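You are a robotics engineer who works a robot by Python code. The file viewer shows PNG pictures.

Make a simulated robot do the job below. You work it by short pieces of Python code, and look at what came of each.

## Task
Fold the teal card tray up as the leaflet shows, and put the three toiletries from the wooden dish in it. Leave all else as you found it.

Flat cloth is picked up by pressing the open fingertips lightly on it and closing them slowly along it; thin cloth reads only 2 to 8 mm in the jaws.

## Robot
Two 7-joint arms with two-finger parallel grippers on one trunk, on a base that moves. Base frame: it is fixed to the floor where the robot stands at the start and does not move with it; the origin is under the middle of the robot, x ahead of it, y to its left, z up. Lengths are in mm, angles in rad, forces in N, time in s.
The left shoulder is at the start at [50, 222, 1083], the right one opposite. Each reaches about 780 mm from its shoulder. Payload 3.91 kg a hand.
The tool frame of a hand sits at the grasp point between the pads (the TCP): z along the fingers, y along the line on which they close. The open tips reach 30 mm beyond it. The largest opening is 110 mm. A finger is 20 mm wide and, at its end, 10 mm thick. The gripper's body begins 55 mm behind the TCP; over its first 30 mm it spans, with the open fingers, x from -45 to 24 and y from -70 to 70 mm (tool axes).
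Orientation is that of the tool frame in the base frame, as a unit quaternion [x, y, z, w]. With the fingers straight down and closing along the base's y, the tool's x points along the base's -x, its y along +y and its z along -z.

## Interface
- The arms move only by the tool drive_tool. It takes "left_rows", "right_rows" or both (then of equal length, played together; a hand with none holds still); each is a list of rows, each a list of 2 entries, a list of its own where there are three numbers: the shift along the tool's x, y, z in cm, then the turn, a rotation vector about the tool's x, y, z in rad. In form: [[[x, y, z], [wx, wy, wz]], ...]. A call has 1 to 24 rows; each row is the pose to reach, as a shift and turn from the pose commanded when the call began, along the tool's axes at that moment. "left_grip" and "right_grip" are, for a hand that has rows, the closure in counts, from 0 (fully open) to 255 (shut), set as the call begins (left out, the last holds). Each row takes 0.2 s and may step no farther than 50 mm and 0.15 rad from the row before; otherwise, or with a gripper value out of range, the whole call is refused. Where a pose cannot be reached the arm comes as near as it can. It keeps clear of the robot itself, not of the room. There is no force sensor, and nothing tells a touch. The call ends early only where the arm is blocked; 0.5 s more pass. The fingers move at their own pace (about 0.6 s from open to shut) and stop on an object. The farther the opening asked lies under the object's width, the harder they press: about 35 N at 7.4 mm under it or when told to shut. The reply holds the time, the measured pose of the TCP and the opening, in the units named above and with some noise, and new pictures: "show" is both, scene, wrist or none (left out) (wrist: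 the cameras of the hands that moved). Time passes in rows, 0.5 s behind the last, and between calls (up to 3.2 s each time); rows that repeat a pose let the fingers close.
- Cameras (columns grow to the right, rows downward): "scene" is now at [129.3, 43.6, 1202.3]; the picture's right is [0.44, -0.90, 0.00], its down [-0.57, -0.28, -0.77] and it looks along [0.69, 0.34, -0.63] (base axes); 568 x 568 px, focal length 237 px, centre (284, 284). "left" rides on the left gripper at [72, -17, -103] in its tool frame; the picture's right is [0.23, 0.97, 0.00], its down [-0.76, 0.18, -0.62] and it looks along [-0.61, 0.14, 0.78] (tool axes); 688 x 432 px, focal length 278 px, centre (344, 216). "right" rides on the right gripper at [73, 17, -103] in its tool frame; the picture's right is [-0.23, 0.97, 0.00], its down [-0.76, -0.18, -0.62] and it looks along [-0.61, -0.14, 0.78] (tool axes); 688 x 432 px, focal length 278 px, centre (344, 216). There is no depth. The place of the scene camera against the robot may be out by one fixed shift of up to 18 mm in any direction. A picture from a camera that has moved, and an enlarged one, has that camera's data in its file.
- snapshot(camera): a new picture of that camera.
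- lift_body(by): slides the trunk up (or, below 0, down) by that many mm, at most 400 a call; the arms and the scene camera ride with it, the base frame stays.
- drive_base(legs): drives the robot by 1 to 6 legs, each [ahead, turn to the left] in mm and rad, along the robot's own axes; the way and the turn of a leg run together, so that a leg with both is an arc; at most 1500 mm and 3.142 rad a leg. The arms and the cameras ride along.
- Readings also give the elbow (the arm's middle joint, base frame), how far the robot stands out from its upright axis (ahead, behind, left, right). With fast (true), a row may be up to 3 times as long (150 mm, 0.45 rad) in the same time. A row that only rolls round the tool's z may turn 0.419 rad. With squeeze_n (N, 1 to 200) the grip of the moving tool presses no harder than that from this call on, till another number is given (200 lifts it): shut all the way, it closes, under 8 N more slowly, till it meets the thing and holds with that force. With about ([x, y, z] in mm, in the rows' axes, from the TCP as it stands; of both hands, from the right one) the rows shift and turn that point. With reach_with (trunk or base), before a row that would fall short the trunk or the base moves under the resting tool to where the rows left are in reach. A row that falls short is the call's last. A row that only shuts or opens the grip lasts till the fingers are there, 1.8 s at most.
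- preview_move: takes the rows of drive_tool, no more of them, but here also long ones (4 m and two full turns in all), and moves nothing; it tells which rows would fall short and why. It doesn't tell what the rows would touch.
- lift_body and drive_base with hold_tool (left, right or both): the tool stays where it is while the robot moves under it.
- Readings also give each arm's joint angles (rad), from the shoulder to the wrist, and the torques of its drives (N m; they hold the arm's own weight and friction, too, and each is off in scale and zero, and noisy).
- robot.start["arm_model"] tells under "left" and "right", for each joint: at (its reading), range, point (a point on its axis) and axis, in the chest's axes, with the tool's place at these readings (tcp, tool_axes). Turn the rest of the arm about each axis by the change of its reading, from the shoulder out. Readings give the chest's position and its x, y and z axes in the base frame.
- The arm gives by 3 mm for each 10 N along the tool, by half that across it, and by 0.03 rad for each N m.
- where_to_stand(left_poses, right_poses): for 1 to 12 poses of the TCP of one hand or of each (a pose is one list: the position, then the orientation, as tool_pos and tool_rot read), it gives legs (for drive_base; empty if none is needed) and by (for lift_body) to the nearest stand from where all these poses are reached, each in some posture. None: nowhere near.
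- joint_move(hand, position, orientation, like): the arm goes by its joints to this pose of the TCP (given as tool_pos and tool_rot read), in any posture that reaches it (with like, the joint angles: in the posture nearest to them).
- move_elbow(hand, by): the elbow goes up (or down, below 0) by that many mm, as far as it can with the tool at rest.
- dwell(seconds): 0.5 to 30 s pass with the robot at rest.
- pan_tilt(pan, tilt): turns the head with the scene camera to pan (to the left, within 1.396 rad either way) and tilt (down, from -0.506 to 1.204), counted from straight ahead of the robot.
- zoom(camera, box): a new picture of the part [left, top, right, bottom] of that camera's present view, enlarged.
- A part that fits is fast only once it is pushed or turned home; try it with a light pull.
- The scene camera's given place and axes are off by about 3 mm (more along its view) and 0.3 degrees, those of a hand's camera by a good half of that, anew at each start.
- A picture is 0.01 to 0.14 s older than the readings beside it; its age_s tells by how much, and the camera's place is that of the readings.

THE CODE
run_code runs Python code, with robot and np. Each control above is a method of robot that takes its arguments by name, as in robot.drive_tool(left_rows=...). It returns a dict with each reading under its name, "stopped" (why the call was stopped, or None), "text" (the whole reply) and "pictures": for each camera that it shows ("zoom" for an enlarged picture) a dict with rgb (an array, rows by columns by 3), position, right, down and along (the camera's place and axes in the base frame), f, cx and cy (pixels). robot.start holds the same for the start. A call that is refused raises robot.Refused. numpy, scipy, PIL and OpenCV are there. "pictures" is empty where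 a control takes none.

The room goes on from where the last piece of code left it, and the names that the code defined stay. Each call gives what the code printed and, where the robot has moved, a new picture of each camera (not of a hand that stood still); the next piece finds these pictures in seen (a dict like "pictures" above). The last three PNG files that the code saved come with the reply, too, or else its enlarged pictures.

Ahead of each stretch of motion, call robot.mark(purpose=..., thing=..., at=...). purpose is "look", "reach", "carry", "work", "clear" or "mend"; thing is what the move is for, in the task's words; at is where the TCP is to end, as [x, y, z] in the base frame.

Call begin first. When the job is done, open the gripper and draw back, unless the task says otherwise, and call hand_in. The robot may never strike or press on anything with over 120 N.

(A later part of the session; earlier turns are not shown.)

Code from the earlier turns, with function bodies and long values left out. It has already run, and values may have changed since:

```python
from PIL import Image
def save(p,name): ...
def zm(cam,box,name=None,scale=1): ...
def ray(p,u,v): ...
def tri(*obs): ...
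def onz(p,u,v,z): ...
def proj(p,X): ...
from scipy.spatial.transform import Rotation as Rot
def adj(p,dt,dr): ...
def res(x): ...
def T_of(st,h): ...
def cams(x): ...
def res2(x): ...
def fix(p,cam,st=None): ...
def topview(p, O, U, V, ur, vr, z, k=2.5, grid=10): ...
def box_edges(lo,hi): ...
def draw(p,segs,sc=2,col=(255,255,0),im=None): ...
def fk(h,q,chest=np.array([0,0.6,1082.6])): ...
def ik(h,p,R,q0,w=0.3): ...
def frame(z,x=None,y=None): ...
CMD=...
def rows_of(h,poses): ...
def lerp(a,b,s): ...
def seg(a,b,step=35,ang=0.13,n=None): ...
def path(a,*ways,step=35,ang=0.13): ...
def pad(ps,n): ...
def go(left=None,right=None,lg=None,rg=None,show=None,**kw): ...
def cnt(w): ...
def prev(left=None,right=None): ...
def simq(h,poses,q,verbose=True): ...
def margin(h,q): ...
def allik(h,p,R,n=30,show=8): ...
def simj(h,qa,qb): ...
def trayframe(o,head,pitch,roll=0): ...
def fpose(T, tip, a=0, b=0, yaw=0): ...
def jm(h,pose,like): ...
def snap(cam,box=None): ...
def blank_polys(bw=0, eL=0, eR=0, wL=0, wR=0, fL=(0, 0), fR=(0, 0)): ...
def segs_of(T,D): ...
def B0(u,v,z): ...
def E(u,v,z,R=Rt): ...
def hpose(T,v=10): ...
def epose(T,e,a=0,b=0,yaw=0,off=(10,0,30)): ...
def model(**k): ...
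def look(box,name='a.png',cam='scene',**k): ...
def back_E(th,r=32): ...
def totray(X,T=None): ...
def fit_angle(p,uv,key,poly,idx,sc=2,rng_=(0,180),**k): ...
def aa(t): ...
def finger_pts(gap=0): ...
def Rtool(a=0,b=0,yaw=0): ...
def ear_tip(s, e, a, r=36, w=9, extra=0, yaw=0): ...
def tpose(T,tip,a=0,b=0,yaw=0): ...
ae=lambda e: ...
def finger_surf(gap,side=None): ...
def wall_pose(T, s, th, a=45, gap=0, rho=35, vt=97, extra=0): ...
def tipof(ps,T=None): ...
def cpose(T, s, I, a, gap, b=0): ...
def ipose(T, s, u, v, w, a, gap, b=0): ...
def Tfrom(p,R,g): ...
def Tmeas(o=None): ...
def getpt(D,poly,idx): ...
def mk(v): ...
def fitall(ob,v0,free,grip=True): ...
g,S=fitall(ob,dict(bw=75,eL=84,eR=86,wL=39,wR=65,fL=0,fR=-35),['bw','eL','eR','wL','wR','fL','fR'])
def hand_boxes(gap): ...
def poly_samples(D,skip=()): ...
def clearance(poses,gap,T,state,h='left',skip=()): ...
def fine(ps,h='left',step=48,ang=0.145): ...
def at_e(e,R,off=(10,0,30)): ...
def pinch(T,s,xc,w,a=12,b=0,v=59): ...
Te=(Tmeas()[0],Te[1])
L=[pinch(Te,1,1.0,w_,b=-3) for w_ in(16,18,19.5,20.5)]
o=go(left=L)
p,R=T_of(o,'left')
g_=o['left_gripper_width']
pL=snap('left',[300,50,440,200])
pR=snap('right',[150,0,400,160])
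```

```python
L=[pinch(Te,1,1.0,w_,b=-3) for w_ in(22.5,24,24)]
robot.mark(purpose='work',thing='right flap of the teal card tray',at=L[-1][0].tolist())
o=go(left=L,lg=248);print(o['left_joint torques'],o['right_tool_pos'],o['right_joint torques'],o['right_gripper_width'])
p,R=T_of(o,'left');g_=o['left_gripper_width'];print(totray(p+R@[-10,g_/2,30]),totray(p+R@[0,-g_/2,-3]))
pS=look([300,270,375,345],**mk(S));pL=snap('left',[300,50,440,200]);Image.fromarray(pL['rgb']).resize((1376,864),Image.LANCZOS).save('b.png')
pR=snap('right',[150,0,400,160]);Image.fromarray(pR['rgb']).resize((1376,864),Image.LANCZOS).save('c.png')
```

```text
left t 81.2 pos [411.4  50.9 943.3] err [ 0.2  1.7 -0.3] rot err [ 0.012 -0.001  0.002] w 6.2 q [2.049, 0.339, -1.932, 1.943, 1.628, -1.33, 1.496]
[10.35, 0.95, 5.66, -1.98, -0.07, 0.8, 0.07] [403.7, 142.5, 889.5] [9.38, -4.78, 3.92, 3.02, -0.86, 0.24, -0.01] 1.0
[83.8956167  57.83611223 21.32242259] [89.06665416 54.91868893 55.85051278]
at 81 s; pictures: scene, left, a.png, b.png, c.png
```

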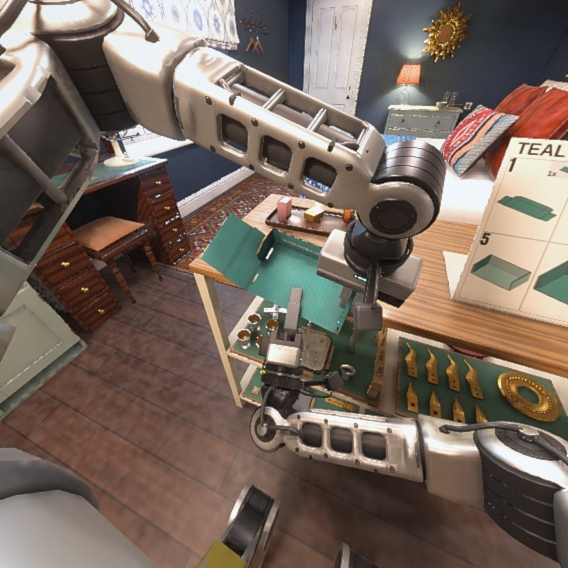

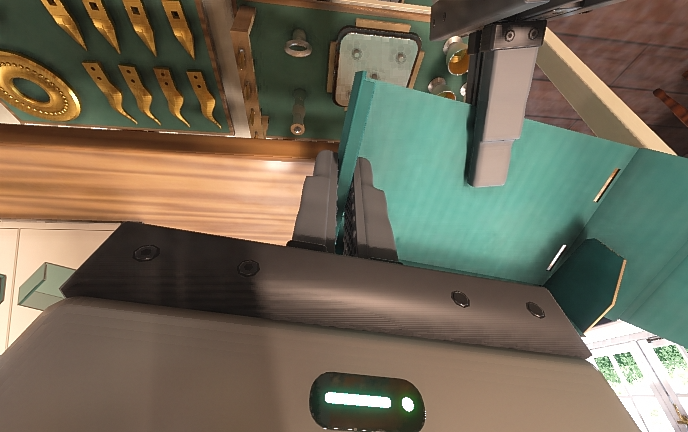

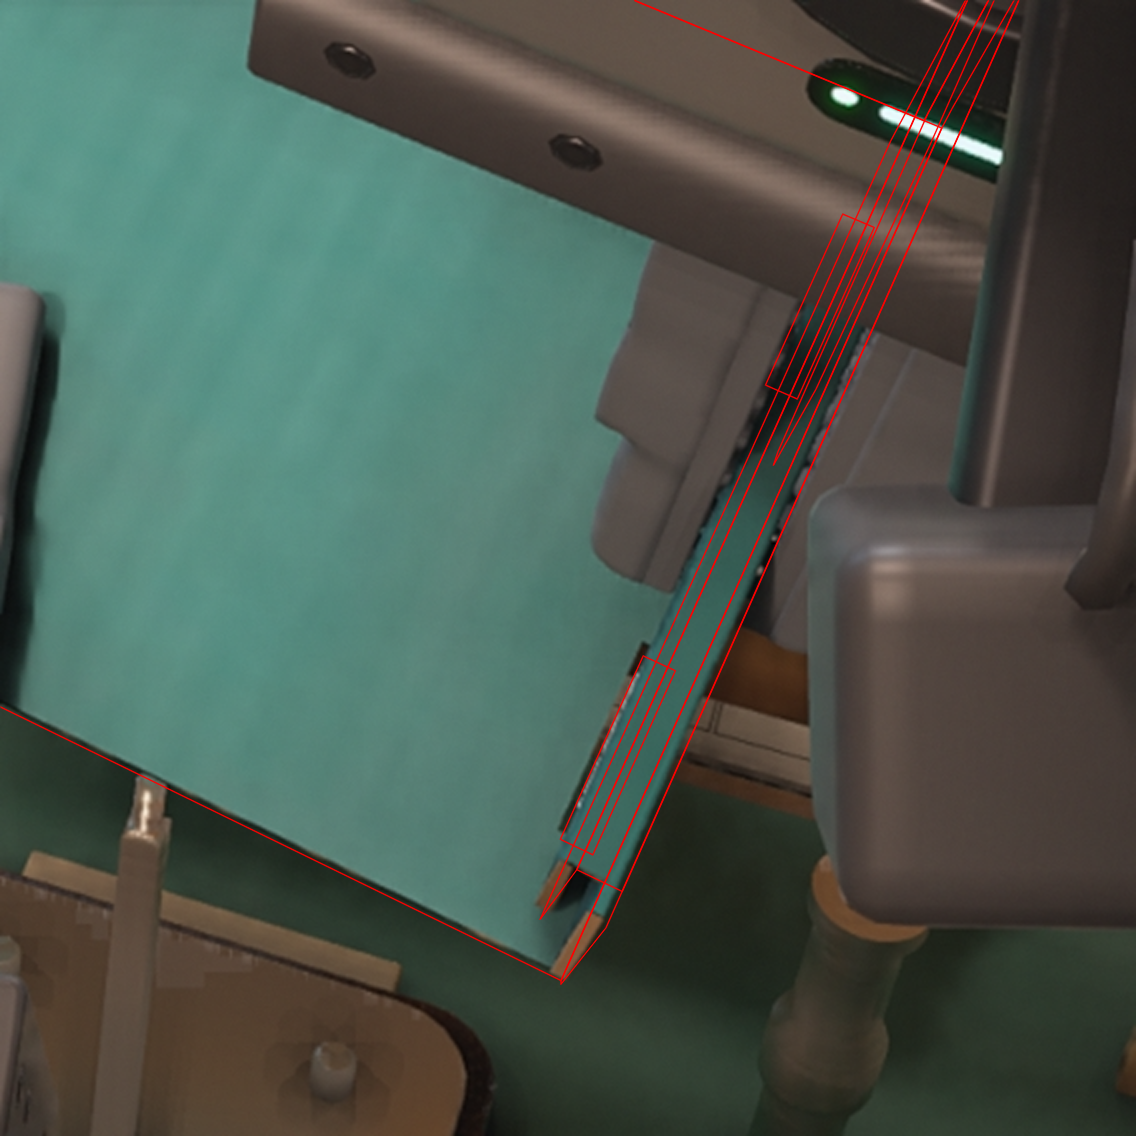

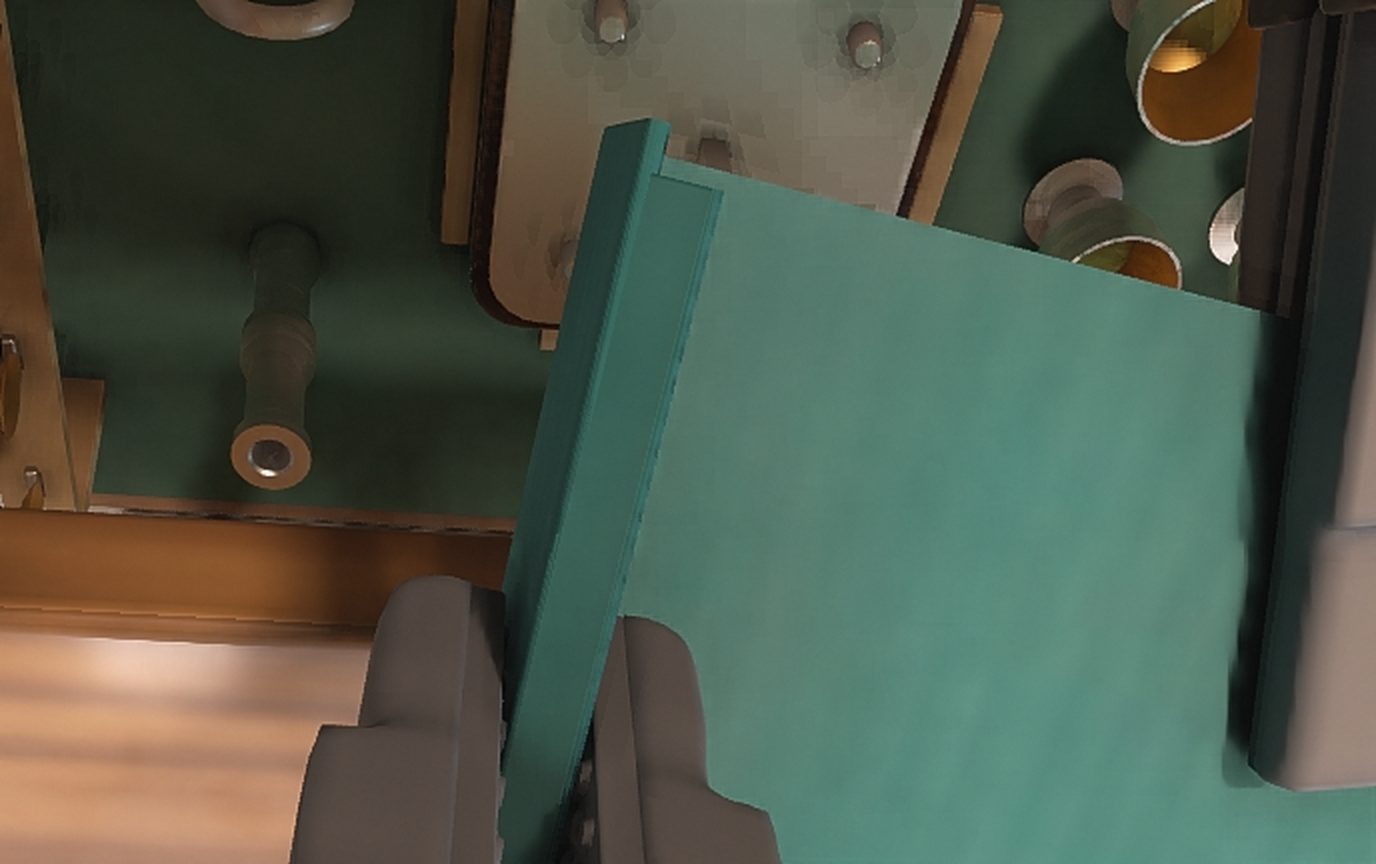

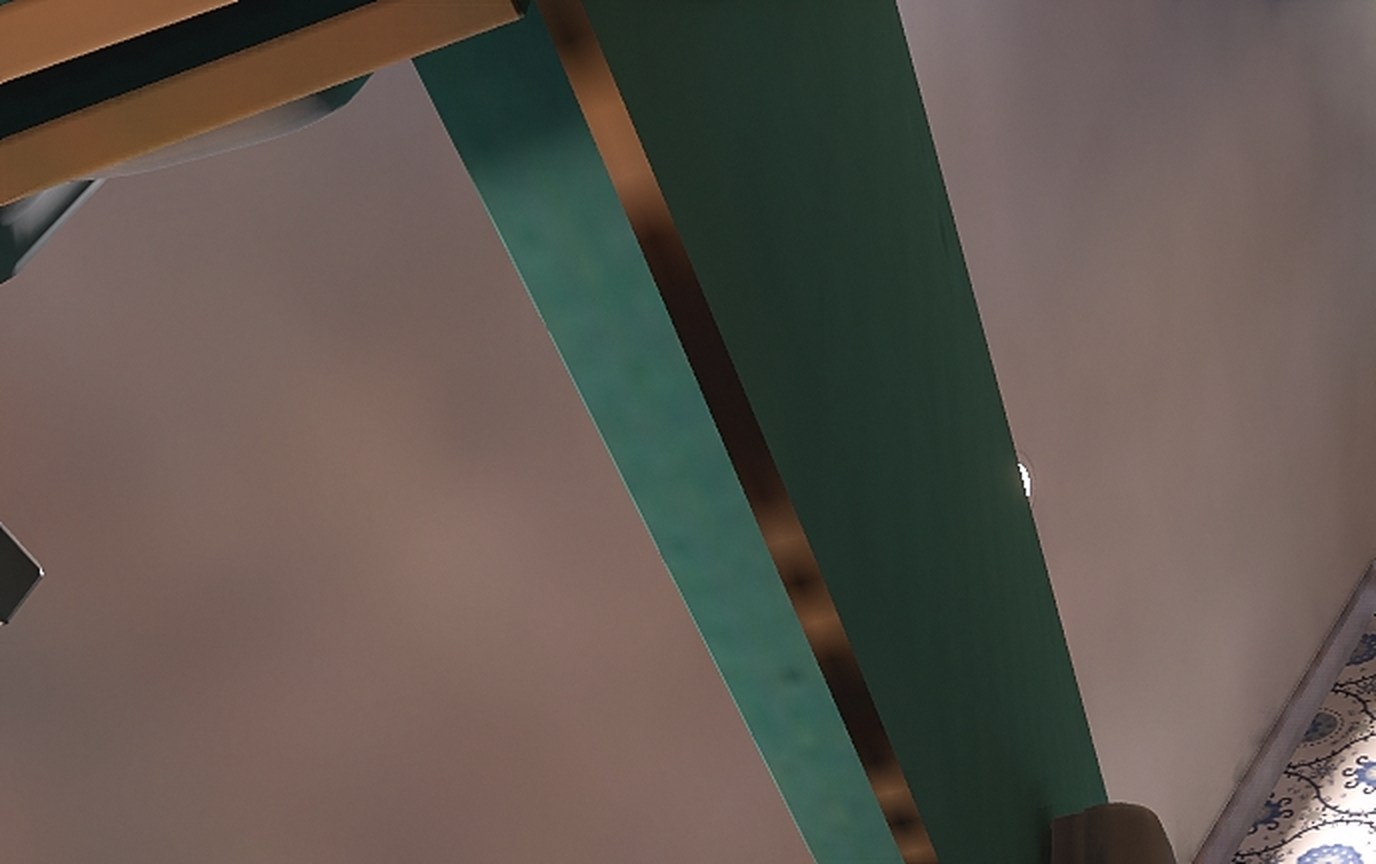

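```python
L=[pinch(Te,1,1.0,w_,b=-3) for w_ in(22.5,20.5,19)]
robot.mark(purpose='work',thing='right flap of the teal card tray',at=L[-1][0].tolist())
o=go(left=L,squeeze_n=5);print(o['left_joint torques'],o['right_tool_pos'],o['right_joint torques'],o['right_gripper_width'])
p,R=T_of(o,'left');g_=o['left_gripper_width'];print(totray(p+R@[-10,g_/2,30]),totray(p+R@[0,-g_/2,-3]))
pS=snap('scene',[318,298,358,338]);Image.fromarray(pS['rgb']).resize((1136,1136),Image.LANCZOS).save('a.png')
pR=snap('right',[150,0,400,160]);Image.fromarray(pR['rgb']).resize((1376,864),Image.LANCZOS).save('b.png')
pR=snap('right',[0,0,280,120]);Image.fromarray(pR['rgb']).resize((1376,864),Image.LANCZOS).save('c.png')
```

```text
left t 82.1 pos [413.1  50.  940.6] err [-0.5  0.2  1.4] rot err [0.006 0.001 0.001] w 7.2 q [2.04, 0.339, -1.934, 1.937, 1.625, -1.325, 1.496]
[8.87, -0.03, 4.46, -2.0, -0.21, 0.66, -0.01] [404.3, 141.4, 887.7] [9.89, -5.69, 4.65, 2.76, -1.36, 0.04, -0.22] 1.0
[83.15587477 58.49379741 20.73428687] [88.80053635 55.67695186 55.39035671]
at 82 s; pictures: scene, a.png, b.png, c.png
```

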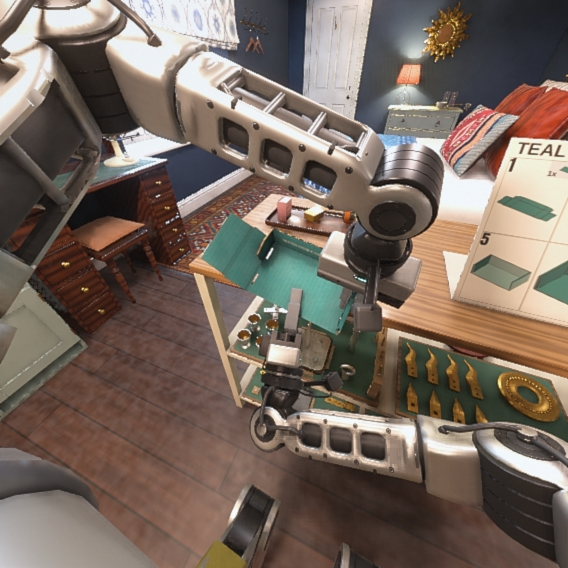

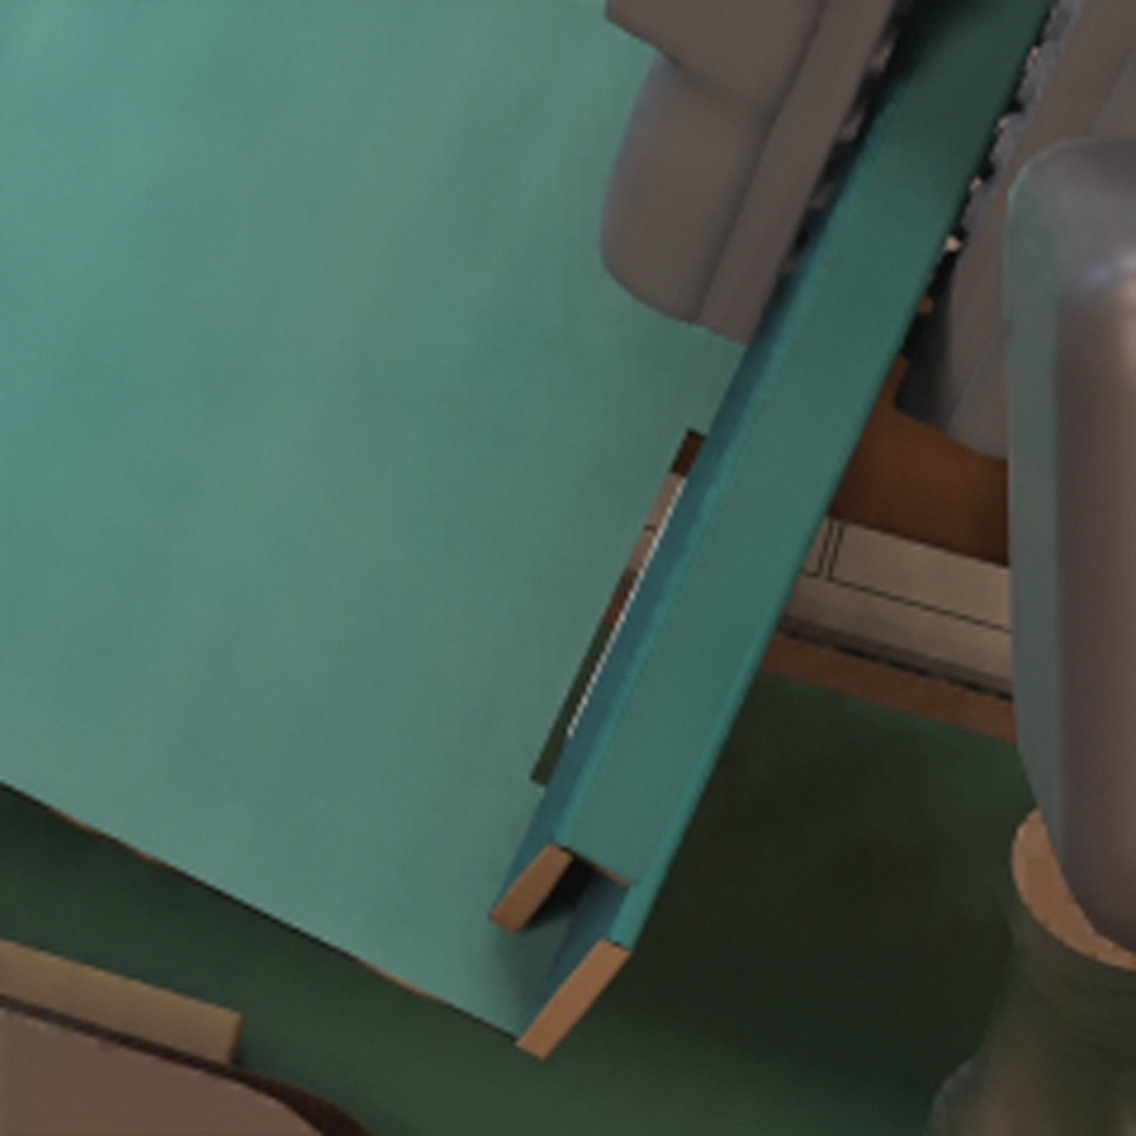

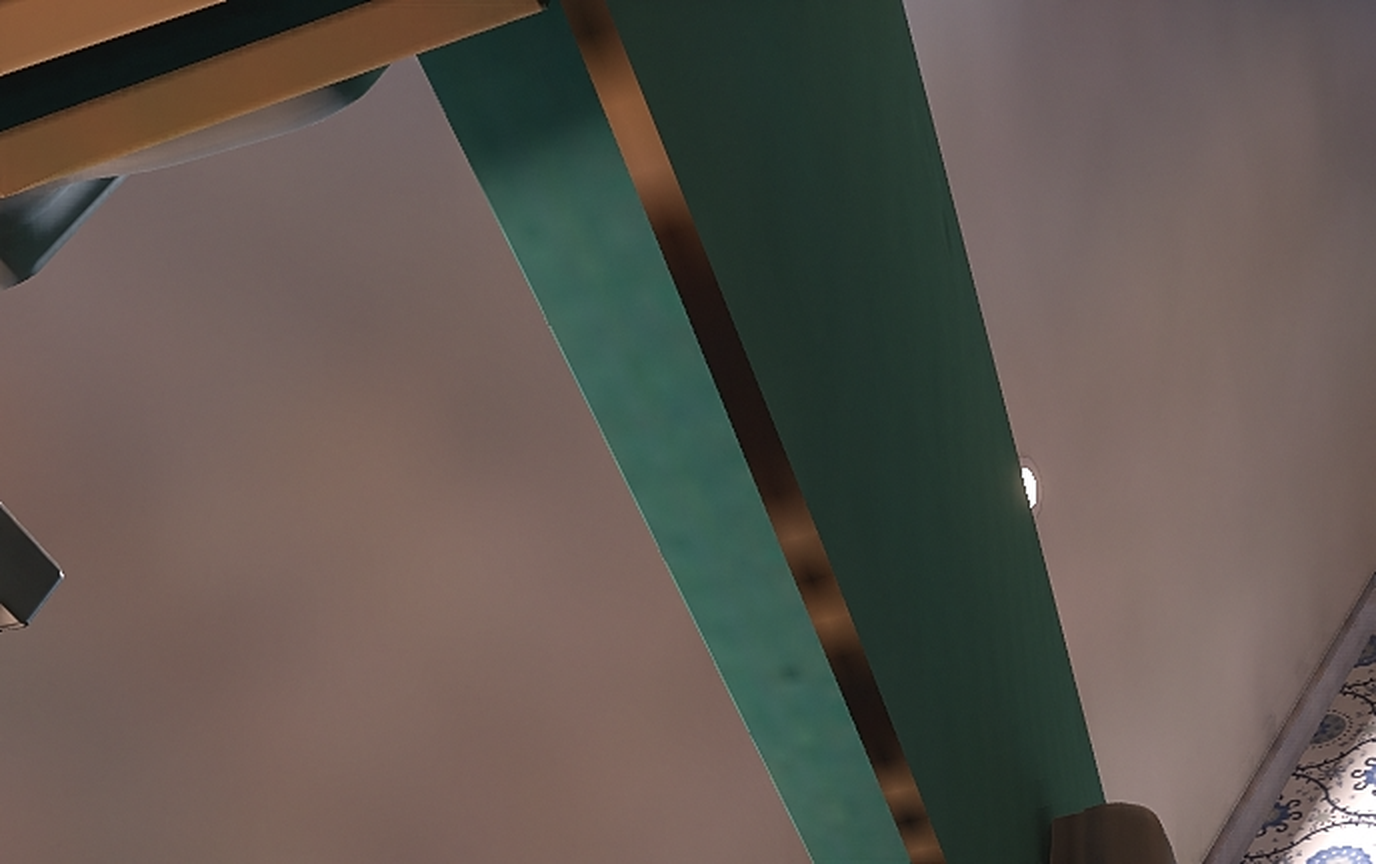

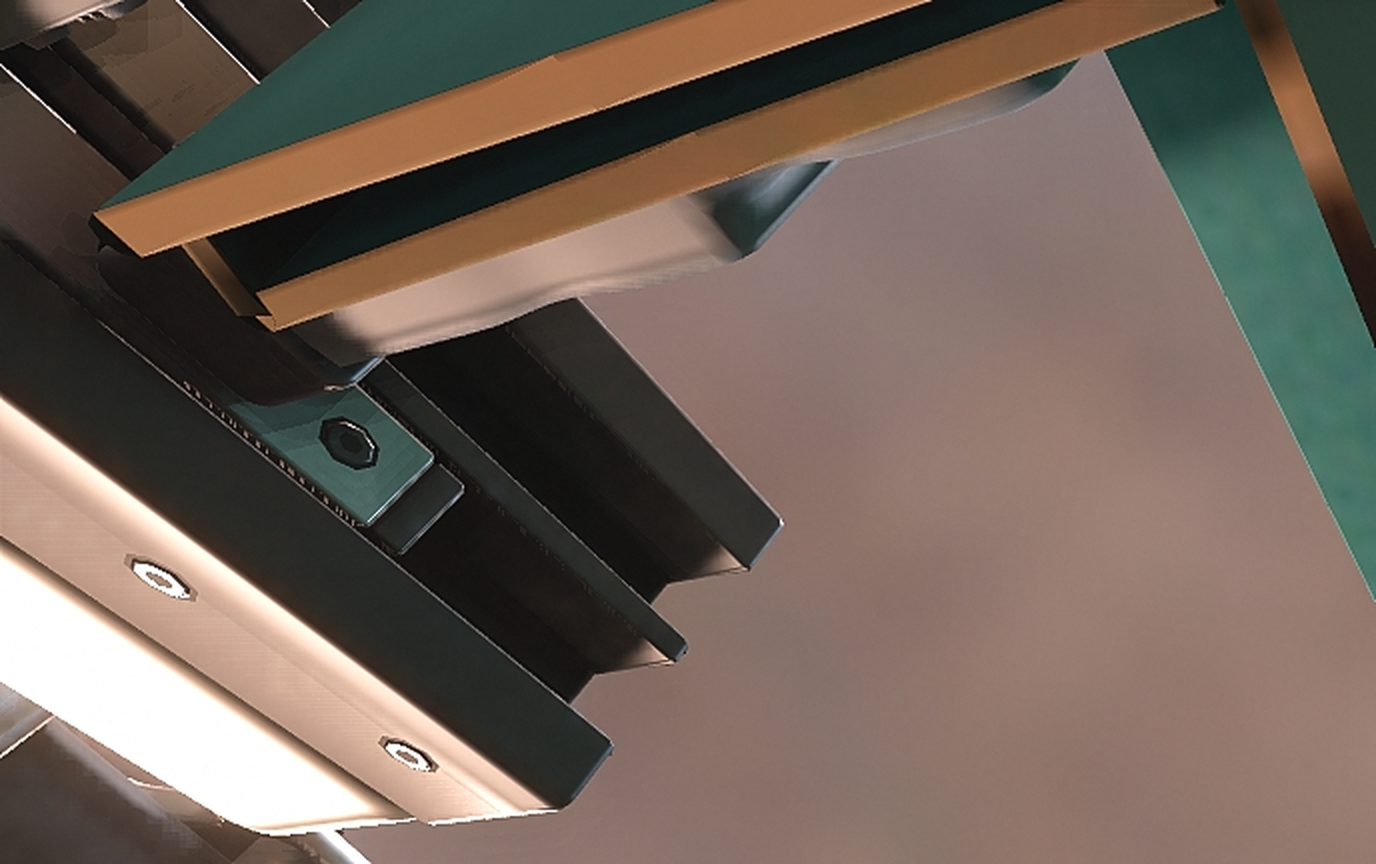

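```python
def onv(p,u,v,vv,sc=2,T=None):
    T=T or Tmeas();o_,d=ray(p,u/sc,v/sc);o_=totray(o_,T);d=T[1].T@d
    return (o_+d*(vv-o_[1])/d[1]).round(2)
print('cam',totray(pR['position']))
for nm,u,v,vv in(('wall top outer',95,212,-1),('wall top inner',140,255,-1),('wall outer mid',710,0,-1),('wall inner mid',930,0,-1),('flap top wallside',258,292,3),('flap top inner',275,330,3),('flap bottom inner',1219,7,4.8),('flap wallside',1060,0,4.5),
   ('spine a under',207,240,3),('spine b under',258,298,3),('spine a top',183,245,3),('spine b top',246,316,3),('base top edge',1238,0,0),('base top edge',1376,345,0),('base bottom edge',1285,0,0),('base bottom',1376,215,0)):
    print(nm,onv(pR,u,v,vv))
p1=snap('right',[200,0,280,50]);Image.fromarray(p1['rgb']).resize((1376,864),Image.LANCZOS).save('a.png')
p2=snap('right',[0,25,90,82]);Image.fromarray(p2['rgb']).resize((1376,864),Image.LANCZOS).save('b.png')
```

```text
cam [ 99.94223156 -66.09913116 -16.75979873]
wall top outer [87.28 -1.   48.79]
wall top inner [85.58 -1.   48.9 ]
wall outer mid [87.54 -1.   19.57]
wall inner mid [85.6  -1.   11.69]
flap top wallside [82.21  3.   49.76]
flap top inner [80.68  3.   50.77]
flap bottom inner [81.26  4.8   2.83]
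flap wallside [83.12  4.5   8.97]
spine a under [84.48  3.   49.57]
spine b under [82.    3.   50.03]
spine a top [84.57  3.   50.75]
spine b top [81.5   3.   51.35]
base top edge [82.56  0.    0.67]
base top edge [68.54  0.    0.91]
base bottom edge [82.12  0.   -1.1 ]
base bottom [73.9   0.   -1.39]
at 82 s; pictures: a.png, b.png
```

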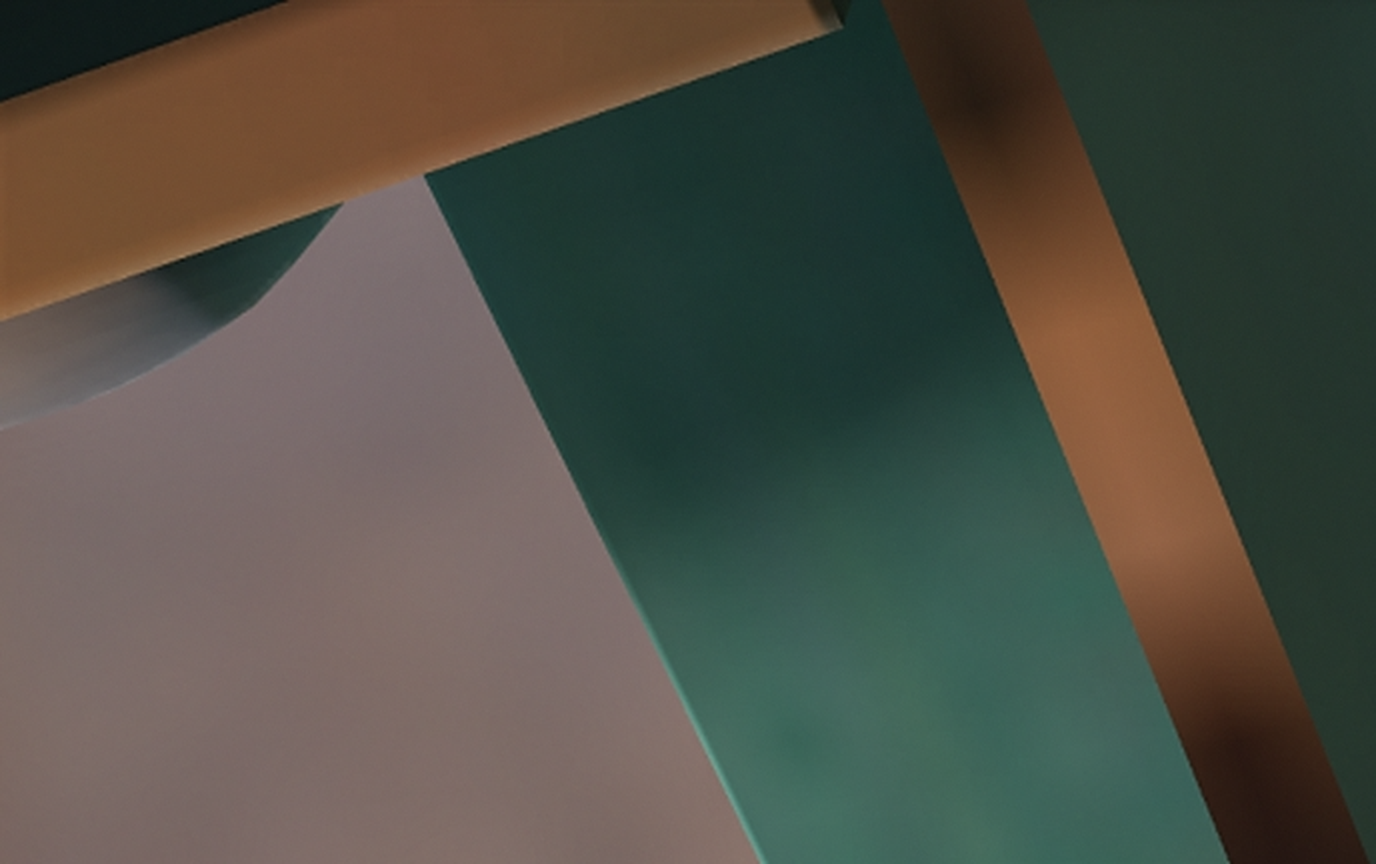

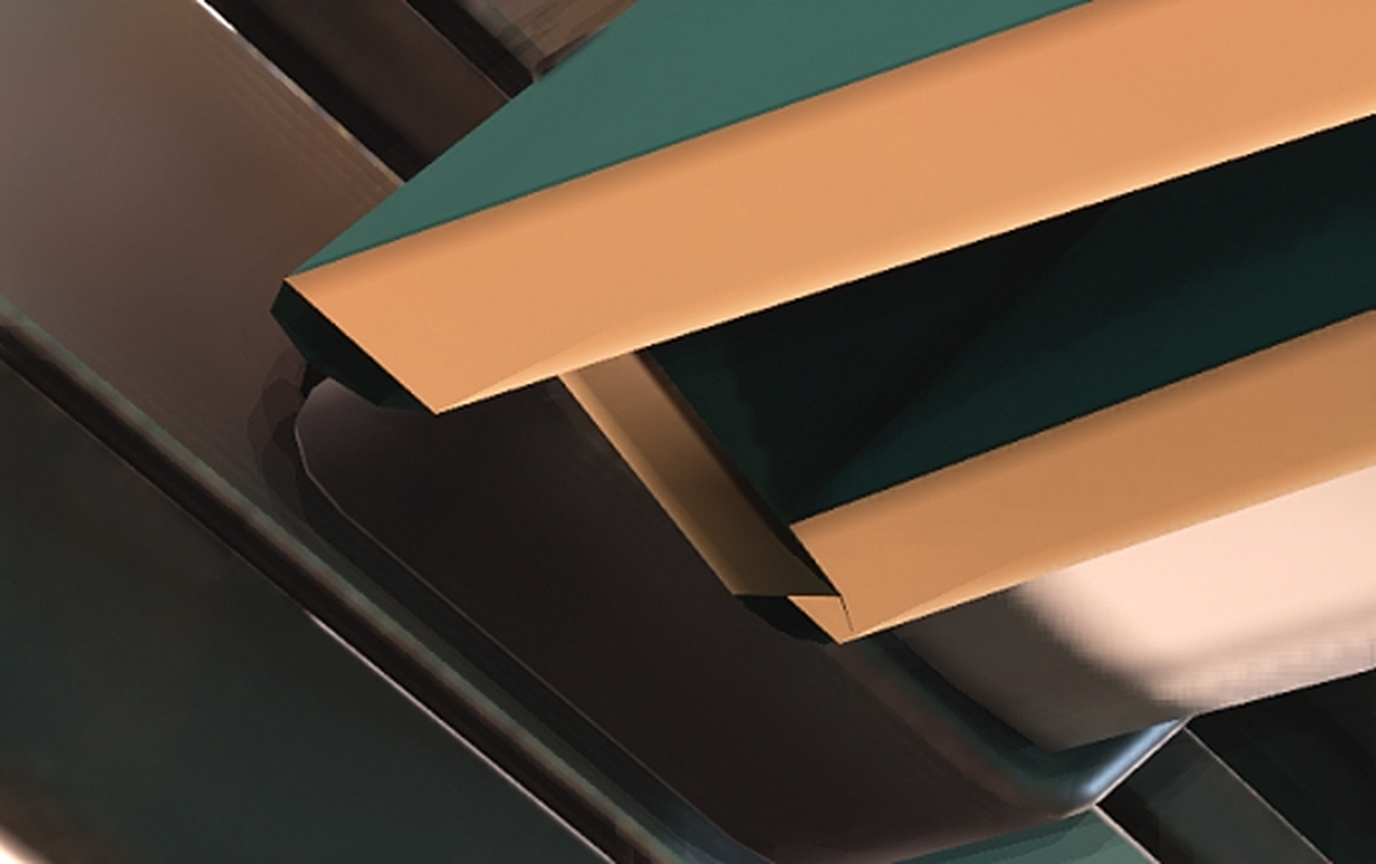

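```python
pS=snap('scene',[240,215,340,315])
im=draw(pS,segs_of(Tmeas(),{k:v for k,v in model(**mk(dict(S,bw=82))).items() if k in('base','back','earL','slotL1','slotL0')}),col=(255,0,0));Image.fromarray(im).save('a.png')
pL=snap('left',[520,150,688,340])
im=draw(pL,segs_of(Tmeas(),{k:v for k,v in model(**mk(dict(S,bw=82))).items() if k in('base','back','earL','slotL1','slotL0')}),col=(255,0,0));Image.fromarray(im).save('b.png')
pL2=snap('left',[300,170,420,260]);Image.fromarray(np.clip(pL2['rgb']*1.8,0,255).astype('u1')).resize((1376,864),Image.LANCZOS).save('c.png')
```

```text
at 82 s; pictures: a.png, b.png, c.png
```

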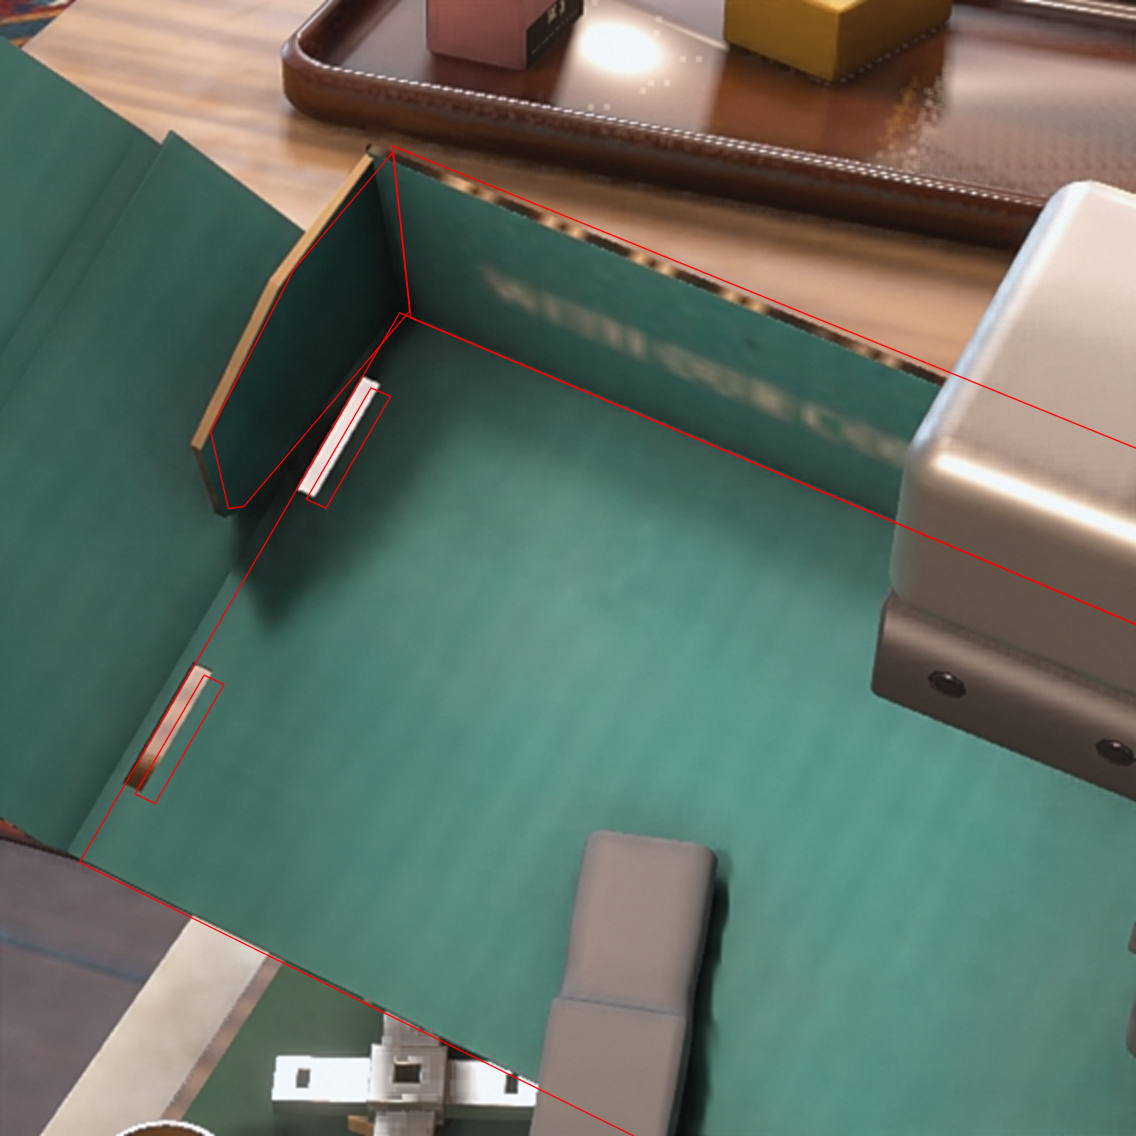

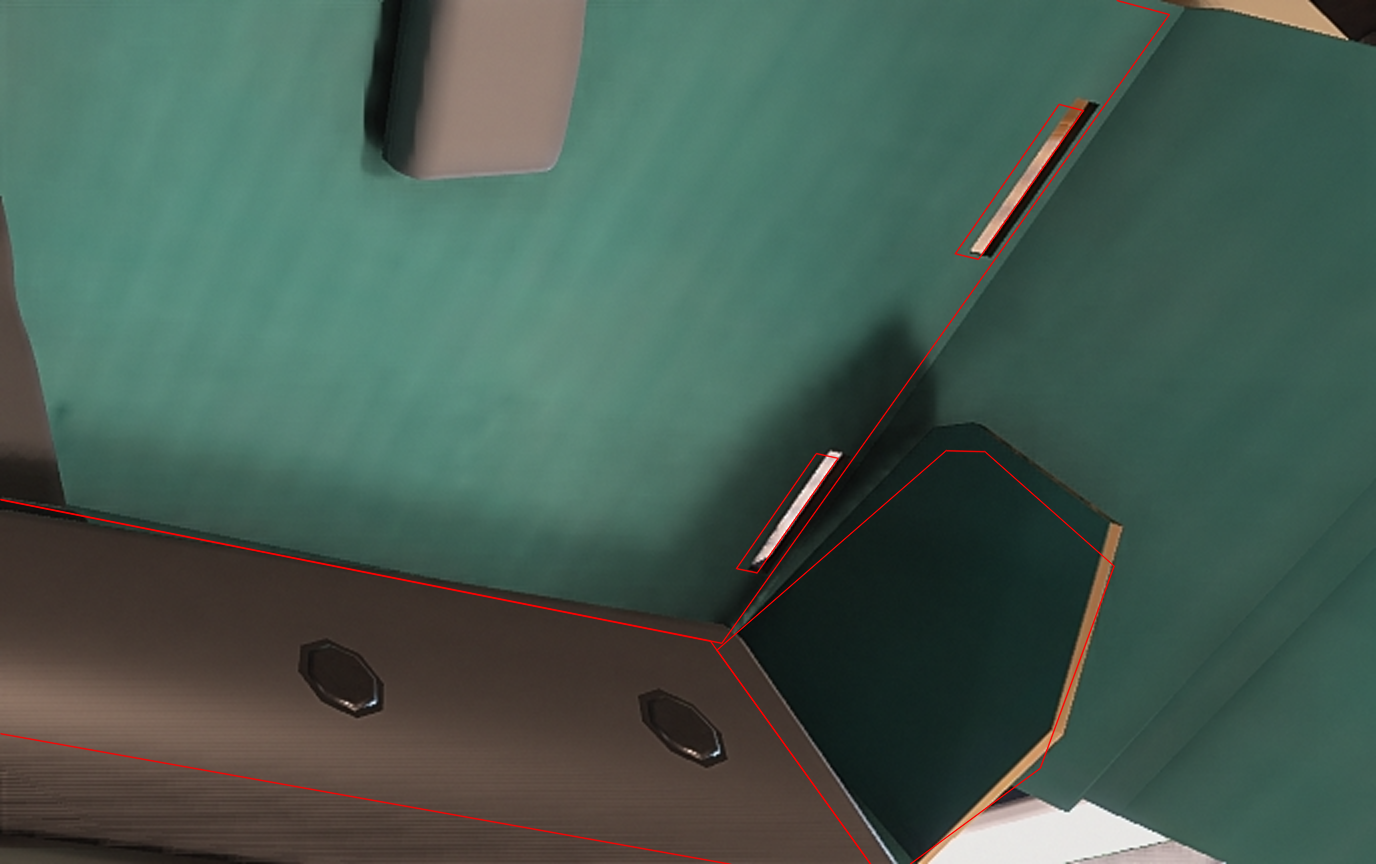

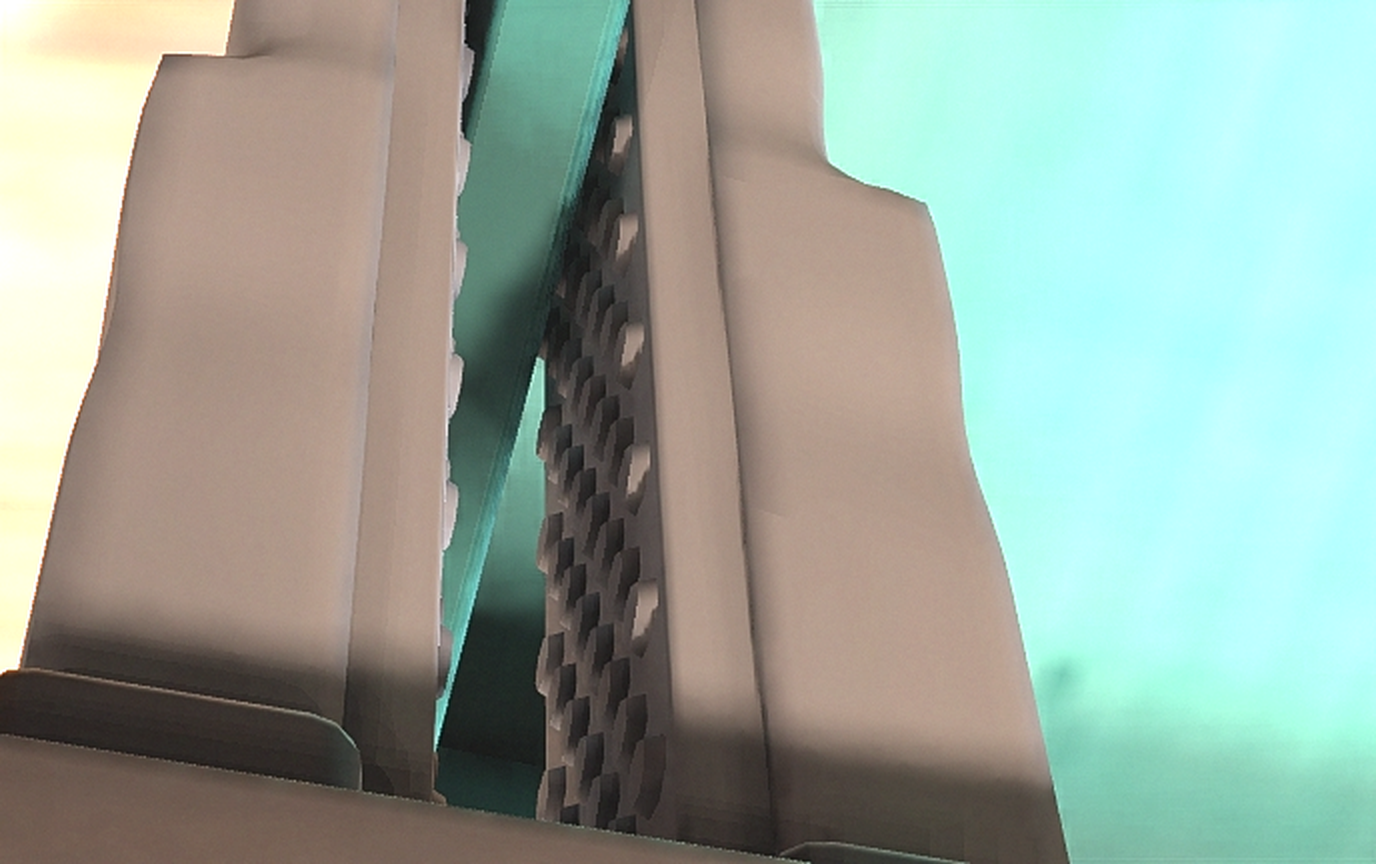

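```python
pS2=snap('scene',[318,298,358,338])
ob=[(pS,2,'slotL1',None,(339,437)),(pS,2,'slotL0',None,(168,727)),(pS,2,'base',0,(66,853)),(pS,2,'back',3,(376,160)),(pS,2,'earL',3,(202,448)),(pS,2,'earL',4,(281,285)),
(pL,2,'slotL1',None,(799,510)),(pL,2,'slotL0',None,(1034,179)),(pL,2,'base',0,(1183,8)),(pL,2,'earL',3,(1110,523)),(pL,2,'earL',4,(1052,730)),(pS2,2,'base',1,(520,1038)),(pS2,2,'slotR0',0,(530,779)),(pS2,2,'slotR0',3,(690,429))]
g,S2=fitall(ob,dict(S),['bw','eL'])
```

```text
grip [-8.769 -2.242 -0.296] {'bw': np.float64(86.6), 'eL': np.float64(85.4), 'eR': 90, 'wL': np.float64(32.3), 'wR': 90, 'fL': np.float64(7.9), 'fR': 180} res [1.2 1.3 1.2 1.  1.5 1.5 0.8 0.9 0.7 1.1 1.8 0.8 0.4 0.8]
at 82 s; pictures: 210_zoom.png
```

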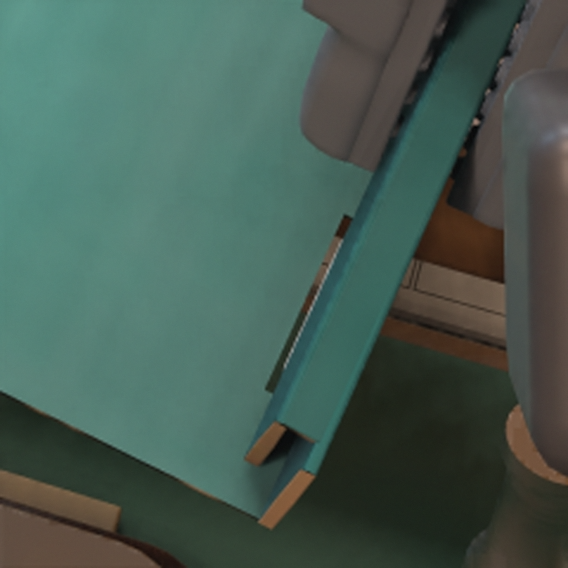

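```python
GRIP=list(g)
c=CMD['left'];pv=Te[0]+Te[1]@np.array([89.9-3.2,56,34.])
def about(ps,pv,axis,deg,sh=(0,0,0)):
    Q=Rot.from_rotvec(np.array(axis)*np.radians(deg)).as_matrix()
    return (pv+Q@(ps[0]-pv)+np.array(sh),Q@ps[1])
L=[about(c,pv,Te[1][:,1],-d,Te[1][:,2]*0.8) for d in(2,4.5,6.5,7)]
print((Te[1].T@c[1][:,2]).round(3),(Te[1].T@L[-1][1][:,2]).round(3))
robot.mark(purpose='work',thing='right flap of the teal card tray',at=L[-1][0].tolist())
o=go(left=L,squeeze_n=10);print(o['left_joint torques'],o['right_tool_pos'],o['right_joint torques'],o['right_gripper_width'])
p,R=T_of(o,'left');g_=o['left_gripper_width'];print(totray(p+R@[-10,g_/2,30]),totray(p+R@[0,-g_/2,3]))
def endview():
    p1=snap('right',[200,0,280,50]);p2=snap('right',[0,25,90,82]);p3=snap('right',[0,0,280,176])
    Image.fromarray(np.hstack([p2['rgb'],p1['rgb']])).save('b.png');Image.fromarray(p3['rgb']).resize((1376,864),Image.LANCZOS).save('c.png')
pS=snap('scene',[318,298,358,338]);Image.fromarray(pS['rgb']).resize((1136,1136),Image.LANCZOS).save('a.png')
endview()
```

```text
[ 0.052 -0.208 -0.977] [ 0.171 -0.208 -0.963]
left t 83.1 pos [412.8  52.3 940.8] err [-0.4  0.6  0.6] rot err [ 0.01  -0.001  0.004] w 9.4 q [2.018, 0.433, -1.909, 1.984, 1.602, -1.244, 1.433]
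[9.08, 0.54, 4.98, -1.78, -0.53, 0.94, -0.11] [404.6, 141.3, 887.9] [10.12, -6.36, 4.64, 4.11, -1.45, 0.14, -0.13] 1.0
[85.30010119 57.51897767 20.40111097] [90.03275209 53.34955121 50.02505228]
at 83 s; pictures: scene, left, a.png, b.png, c.png
```

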